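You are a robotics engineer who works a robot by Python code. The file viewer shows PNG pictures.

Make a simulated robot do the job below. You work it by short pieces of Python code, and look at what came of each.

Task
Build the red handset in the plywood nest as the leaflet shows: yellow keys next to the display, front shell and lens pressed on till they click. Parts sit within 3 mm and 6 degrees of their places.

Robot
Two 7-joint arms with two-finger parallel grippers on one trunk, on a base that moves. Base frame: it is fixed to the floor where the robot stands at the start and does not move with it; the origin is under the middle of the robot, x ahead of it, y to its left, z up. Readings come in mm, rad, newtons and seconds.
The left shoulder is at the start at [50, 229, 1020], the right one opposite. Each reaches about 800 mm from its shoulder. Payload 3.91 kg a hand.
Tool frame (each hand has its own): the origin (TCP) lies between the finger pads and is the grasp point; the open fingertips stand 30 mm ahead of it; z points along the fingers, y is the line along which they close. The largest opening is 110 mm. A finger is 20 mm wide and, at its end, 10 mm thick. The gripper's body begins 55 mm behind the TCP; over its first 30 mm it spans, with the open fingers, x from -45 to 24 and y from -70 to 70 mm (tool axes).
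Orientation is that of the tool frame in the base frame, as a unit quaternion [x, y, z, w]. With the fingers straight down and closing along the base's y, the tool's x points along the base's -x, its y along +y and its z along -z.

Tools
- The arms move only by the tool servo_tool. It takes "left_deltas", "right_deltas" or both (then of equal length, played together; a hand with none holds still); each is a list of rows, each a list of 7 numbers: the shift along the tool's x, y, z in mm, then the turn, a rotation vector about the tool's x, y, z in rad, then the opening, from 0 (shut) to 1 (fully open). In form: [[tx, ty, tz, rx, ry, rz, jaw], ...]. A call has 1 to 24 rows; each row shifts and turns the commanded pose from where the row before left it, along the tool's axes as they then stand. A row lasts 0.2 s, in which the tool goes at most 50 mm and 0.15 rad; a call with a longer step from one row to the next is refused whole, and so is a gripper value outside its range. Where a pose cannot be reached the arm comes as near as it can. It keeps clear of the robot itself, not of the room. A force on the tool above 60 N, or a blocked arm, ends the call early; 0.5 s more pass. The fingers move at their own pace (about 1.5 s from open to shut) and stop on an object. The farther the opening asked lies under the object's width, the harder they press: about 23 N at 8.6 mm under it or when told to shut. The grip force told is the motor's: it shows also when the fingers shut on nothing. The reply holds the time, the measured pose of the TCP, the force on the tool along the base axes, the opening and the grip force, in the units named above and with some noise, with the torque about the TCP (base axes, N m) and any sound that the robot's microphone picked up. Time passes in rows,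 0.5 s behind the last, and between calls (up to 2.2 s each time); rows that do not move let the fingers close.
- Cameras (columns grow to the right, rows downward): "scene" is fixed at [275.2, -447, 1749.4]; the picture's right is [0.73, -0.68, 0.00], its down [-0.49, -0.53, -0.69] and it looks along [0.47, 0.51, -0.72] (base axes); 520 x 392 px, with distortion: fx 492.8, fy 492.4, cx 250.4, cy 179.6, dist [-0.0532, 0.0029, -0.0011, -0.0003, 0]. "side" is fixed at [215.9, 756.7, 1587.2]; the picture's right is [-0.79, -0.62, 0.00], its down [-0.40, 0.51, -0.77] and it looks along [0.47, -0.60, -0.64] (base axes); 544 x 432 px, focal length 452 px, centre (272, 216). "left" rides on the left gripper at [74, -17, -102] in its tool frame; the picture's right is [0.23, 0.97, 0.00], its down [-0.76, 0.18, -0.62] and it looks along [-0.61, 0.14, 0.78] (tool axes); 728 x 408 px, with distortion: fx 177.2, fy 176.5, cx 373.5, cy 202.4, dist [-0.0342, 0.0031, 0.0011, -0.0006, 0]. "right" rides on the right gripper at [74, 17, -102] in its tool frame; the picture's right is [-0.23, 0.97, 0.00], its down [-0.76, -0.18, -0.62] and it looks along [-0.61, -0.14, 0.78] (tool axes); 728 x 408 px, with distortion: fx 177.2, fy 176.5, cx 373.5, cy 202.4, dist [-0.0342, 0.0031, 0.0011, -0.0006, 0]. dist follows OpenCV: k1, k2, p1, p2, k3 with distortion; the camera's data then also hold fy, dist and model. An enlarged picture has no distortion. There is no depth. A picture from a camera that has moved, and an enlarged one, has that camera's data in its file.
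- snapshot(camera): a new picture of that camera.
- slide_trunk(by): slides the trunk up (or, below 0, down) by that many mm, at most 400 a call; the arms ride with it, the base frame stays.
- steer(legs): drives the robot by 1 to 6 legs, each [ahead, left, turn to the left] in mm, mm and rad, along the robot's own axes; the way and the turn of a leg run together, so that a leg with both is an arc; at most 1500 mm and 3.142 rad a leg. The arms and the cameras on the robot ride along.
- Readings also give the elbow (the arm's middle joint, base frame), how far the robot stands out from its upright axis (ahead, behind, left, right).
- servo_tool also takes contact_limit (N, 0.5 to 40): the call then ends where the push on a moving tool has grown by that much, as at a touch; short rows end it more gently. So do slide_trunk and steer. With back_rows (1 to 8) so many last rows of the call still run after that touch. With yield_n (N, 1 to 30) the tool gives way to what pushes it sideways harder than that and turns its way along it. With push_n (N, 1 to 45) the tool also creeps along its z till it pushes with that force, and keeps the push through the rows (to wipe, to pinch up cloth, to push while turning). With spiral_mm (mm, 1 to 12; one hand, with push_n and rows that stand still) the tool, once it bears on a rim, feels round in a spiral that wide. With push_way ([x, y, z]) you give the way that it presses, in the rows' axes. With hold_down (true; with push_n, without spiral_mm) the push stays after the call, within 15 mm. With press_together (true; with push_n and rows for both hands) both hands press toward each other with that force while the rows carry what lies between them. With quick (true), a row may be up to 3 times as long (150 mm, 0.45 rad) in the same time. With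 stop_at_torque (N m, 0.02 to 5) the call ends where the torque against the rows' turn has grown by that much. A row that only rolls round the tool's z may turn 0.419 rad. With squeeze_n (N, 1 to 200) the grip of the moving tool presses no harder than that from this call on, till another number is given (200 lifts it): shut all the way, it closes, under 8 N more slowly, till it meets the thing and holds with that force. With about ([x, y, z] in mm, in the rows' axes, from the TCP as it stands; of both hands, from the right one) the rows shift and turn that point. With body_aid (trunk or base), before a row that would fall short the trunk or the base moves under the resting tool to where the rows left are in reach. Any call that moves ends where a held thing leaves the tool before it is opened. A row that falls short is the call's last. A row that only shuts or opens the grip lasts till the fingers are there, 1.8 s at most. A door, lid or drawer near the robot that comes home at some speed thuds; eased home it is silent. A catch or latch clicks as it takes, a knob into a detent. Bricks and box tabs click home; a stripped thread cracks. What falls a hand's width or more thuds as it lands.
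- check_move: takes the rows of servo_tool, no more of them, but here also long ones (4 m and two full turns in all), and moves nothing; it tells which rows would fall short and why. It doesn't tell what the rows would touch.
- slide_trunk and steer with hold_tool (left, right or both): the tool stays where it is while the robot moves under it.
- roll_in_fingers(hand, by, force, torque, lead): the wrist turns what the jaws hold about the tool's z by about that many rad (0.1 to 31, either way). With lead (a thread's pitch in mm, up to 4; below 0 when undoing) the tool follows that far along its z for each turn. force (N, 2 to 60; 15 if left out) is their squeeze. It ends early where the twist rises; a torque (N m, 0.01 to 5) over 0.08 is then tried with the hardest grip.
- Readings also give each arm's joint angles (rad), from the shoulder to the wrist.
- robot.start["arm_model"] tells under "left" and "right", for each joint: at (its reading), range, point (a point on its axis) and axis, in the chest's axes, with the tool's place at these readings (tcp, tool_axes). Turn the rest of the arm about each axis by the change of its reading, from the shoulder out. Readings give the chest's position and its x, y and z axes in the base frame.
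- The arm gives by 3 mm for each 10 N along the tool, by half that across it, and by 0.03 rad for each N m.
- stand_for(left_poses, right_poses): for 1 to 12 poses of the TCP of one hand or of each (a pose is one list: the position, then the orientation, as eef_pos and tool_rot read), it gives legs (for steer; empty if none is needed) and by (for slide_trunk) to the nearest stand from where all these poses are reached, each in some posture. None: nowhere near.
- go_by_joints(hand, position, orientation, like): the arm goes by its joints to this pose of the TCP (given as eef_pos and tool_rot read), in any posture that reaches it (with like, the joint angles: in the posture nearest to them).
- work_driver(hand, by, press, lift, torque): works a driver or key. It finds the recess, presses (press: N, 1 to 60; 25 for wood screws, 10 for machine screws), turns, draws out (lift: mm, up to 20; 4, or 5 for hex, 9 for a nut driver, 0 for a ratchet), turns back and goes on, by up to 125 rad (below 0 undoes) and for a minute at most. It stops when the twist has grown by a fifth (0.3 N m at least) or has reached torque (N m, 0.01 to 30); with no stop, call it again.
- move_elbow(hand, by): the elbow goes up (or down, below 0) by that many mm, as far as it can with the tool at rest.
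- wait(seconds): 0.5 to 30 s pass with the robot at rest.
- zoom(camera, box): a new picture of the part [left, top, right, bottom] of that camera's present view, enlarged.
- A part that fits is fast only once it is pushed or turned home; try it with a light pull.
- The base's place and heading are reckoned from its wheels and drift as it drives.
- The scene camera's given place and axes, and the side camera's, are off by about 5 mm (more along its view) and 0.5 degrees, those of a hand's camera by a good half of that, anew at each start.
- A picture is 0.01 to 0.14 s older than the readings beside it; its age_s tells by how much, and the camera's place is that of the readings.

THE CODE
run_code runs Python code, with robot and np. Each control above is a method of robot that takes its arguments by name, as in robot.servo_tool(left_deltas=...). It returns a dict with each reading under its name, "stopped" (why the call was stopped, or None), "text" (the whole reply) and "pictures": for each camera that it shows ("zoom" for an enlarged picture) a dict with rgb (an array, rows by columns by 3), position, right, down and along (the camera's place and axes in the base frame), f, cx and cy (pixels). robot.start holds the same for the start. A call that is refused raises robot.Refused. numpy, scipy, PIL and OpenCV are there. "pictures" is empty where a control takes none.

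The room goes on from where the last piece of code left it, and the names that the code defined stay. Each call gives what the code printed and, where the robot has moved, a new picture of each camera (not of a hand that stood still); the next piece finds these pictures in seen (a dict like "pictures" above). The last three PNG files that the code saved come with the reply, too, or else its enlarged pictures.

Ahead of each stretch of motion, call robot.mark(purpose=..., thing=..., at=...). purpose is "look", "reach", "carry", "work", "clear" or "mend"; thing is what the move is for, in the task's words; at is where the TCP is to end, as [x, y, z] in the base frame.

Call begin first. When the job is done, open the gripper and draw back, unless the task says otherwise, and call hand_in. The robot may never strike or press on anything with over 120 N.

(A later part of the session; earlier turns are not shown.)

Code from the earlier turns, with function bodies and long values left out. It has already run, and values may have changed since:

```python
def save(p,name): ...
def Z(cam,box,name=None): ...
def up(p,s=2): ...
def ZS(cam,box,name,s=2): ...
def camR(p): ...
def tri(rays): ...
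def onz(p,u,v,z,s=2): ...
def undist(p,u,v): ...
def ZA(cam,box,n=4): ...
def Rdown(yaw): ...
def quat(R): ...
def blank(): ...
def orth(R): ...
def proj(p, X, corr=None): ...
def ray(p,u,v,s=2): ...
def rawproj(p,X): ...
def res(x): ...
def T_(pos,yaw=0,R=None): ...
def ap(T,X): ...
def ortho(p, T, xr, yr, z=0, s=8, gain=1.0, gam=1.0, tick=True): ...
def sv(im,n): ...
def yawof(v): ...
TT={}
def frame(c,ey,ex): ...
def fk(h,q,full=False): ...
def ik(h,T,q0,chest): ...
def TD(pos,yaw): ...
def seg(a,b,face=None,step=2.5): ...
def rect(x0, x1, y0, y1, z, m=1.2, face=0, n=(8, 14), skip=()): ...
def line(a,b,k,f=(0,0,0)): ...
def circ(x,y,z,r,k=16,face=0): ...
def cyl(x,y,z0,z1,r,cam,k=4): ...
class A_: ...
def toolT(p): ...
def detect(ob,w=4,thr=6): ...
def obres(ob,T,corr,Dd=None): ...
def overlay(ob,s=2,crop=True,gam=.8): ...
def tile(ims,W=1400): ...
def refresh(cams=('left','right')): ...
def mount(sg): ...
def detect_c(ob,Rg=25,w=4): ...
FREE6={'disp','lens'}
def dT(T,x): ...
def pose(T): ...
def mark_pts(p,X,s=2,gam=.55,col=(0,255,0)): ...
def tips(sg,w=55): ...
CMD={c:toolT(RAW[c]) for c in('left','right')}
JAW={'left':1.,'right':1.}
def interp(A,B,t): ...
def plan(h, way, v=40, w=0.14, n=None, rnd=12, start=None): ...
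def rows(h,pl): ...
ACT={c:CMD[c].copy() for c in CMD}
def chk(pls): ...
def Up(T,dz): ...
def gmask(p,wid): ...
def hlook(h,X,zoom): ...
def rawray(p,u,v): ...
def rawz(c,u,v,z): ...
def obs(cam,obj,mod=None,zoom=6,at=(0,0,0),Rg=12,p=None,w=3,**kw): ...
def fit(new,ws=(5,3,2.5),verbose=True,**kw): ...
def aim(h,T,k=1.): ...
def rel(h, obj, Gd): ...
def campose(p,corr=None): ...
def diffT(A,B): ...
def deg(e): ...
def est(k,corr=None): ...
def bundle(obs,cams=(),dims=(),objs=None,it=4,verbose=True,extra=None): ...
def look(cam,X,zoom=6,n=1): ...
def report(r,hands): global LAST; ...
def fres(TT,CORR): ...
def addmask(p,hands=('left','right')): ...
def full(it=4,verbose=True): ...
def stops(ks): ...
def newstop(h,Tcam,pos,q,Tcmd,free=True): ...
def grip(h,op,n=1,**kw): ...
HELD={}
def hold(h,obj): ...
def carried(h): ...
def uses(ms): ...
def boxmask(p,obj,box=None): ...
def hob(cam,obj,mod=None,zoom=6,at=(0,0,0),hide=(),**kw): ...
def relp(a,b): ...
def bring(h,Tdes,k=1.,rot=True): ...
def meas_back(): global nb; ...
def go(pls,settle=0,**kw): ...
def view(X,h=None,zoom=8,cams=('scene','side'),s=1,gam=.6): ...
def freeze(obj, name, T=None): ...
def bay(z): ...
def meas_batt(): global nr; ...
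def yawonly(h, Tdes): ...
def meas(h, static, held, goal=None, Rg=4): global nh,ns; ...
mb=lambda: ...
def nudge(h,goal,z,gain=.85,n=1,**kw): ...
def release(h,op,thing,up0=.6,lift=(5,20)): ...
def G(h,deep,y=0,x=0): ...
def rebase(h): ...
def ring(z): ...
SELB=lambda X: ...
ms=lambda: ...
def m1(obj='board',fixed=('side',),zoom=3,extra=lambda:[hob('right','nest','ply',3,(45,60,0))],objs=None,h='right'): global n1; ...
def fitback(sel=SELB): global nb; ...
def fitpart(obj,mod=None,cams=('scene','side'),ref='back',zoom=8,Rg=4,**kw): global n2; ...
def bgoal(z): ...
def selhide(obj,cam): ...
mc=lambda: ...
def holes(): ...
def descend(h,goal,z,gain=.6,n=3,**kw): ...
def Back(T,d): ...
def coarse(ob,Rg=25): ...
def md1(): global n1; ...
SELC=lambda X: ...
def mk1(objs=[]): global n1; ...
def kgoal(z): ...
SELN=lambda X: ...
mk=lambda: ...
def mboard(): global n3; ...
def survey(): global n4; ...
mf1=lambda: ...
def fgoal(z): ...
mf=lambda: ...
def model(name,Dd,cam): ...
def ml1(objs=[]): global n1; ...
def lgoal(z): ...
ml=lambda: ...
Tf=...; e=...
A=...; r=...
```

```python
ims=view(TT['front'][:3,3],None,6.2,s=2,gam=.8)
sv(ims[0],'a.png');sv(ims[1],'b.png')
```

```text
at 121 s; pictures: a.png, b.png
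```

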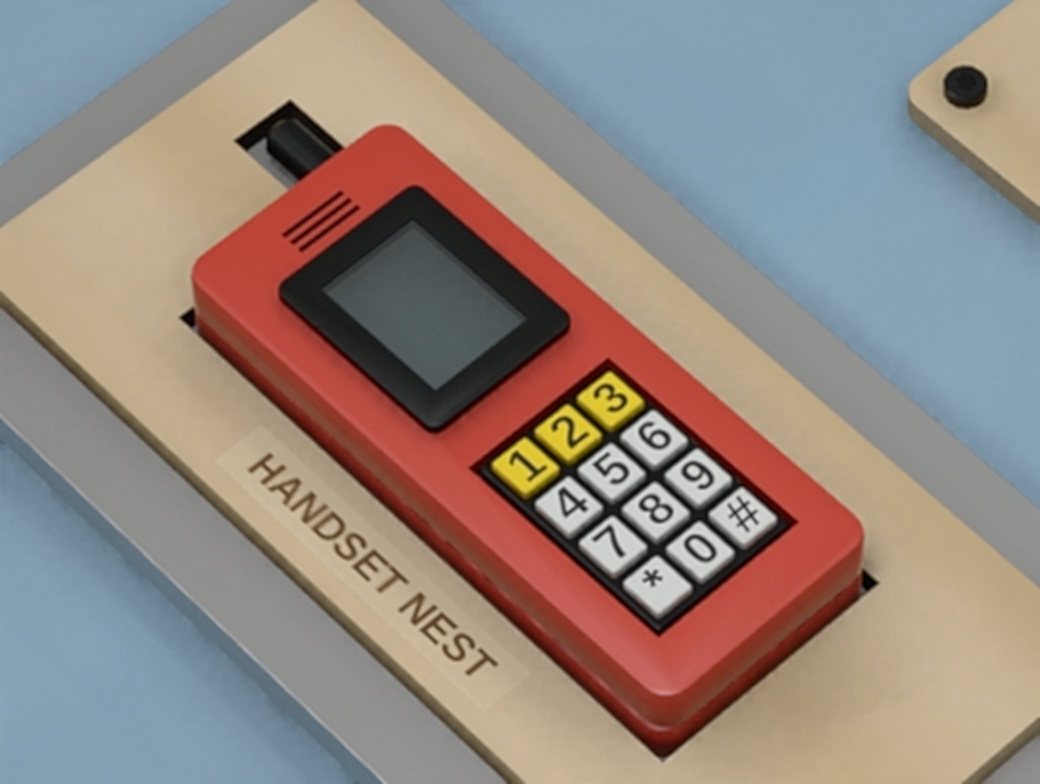

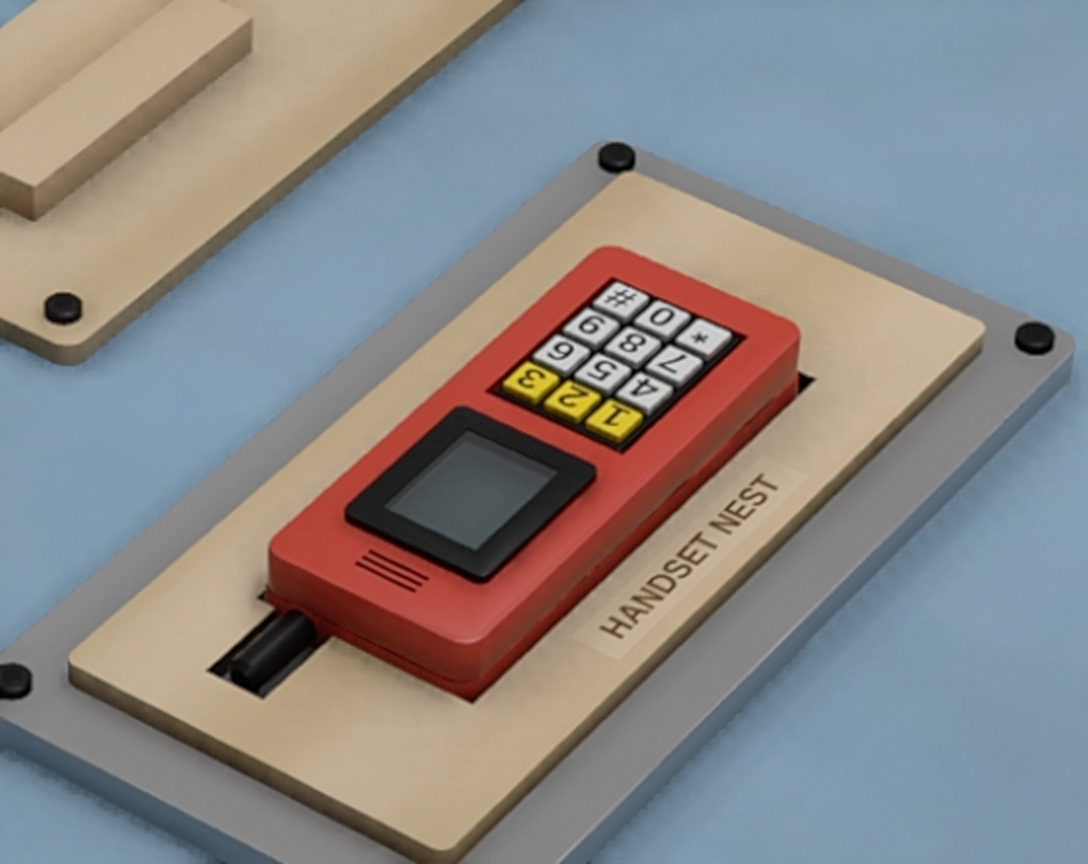

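Request:
hand_in()

```text
Handed in.
```

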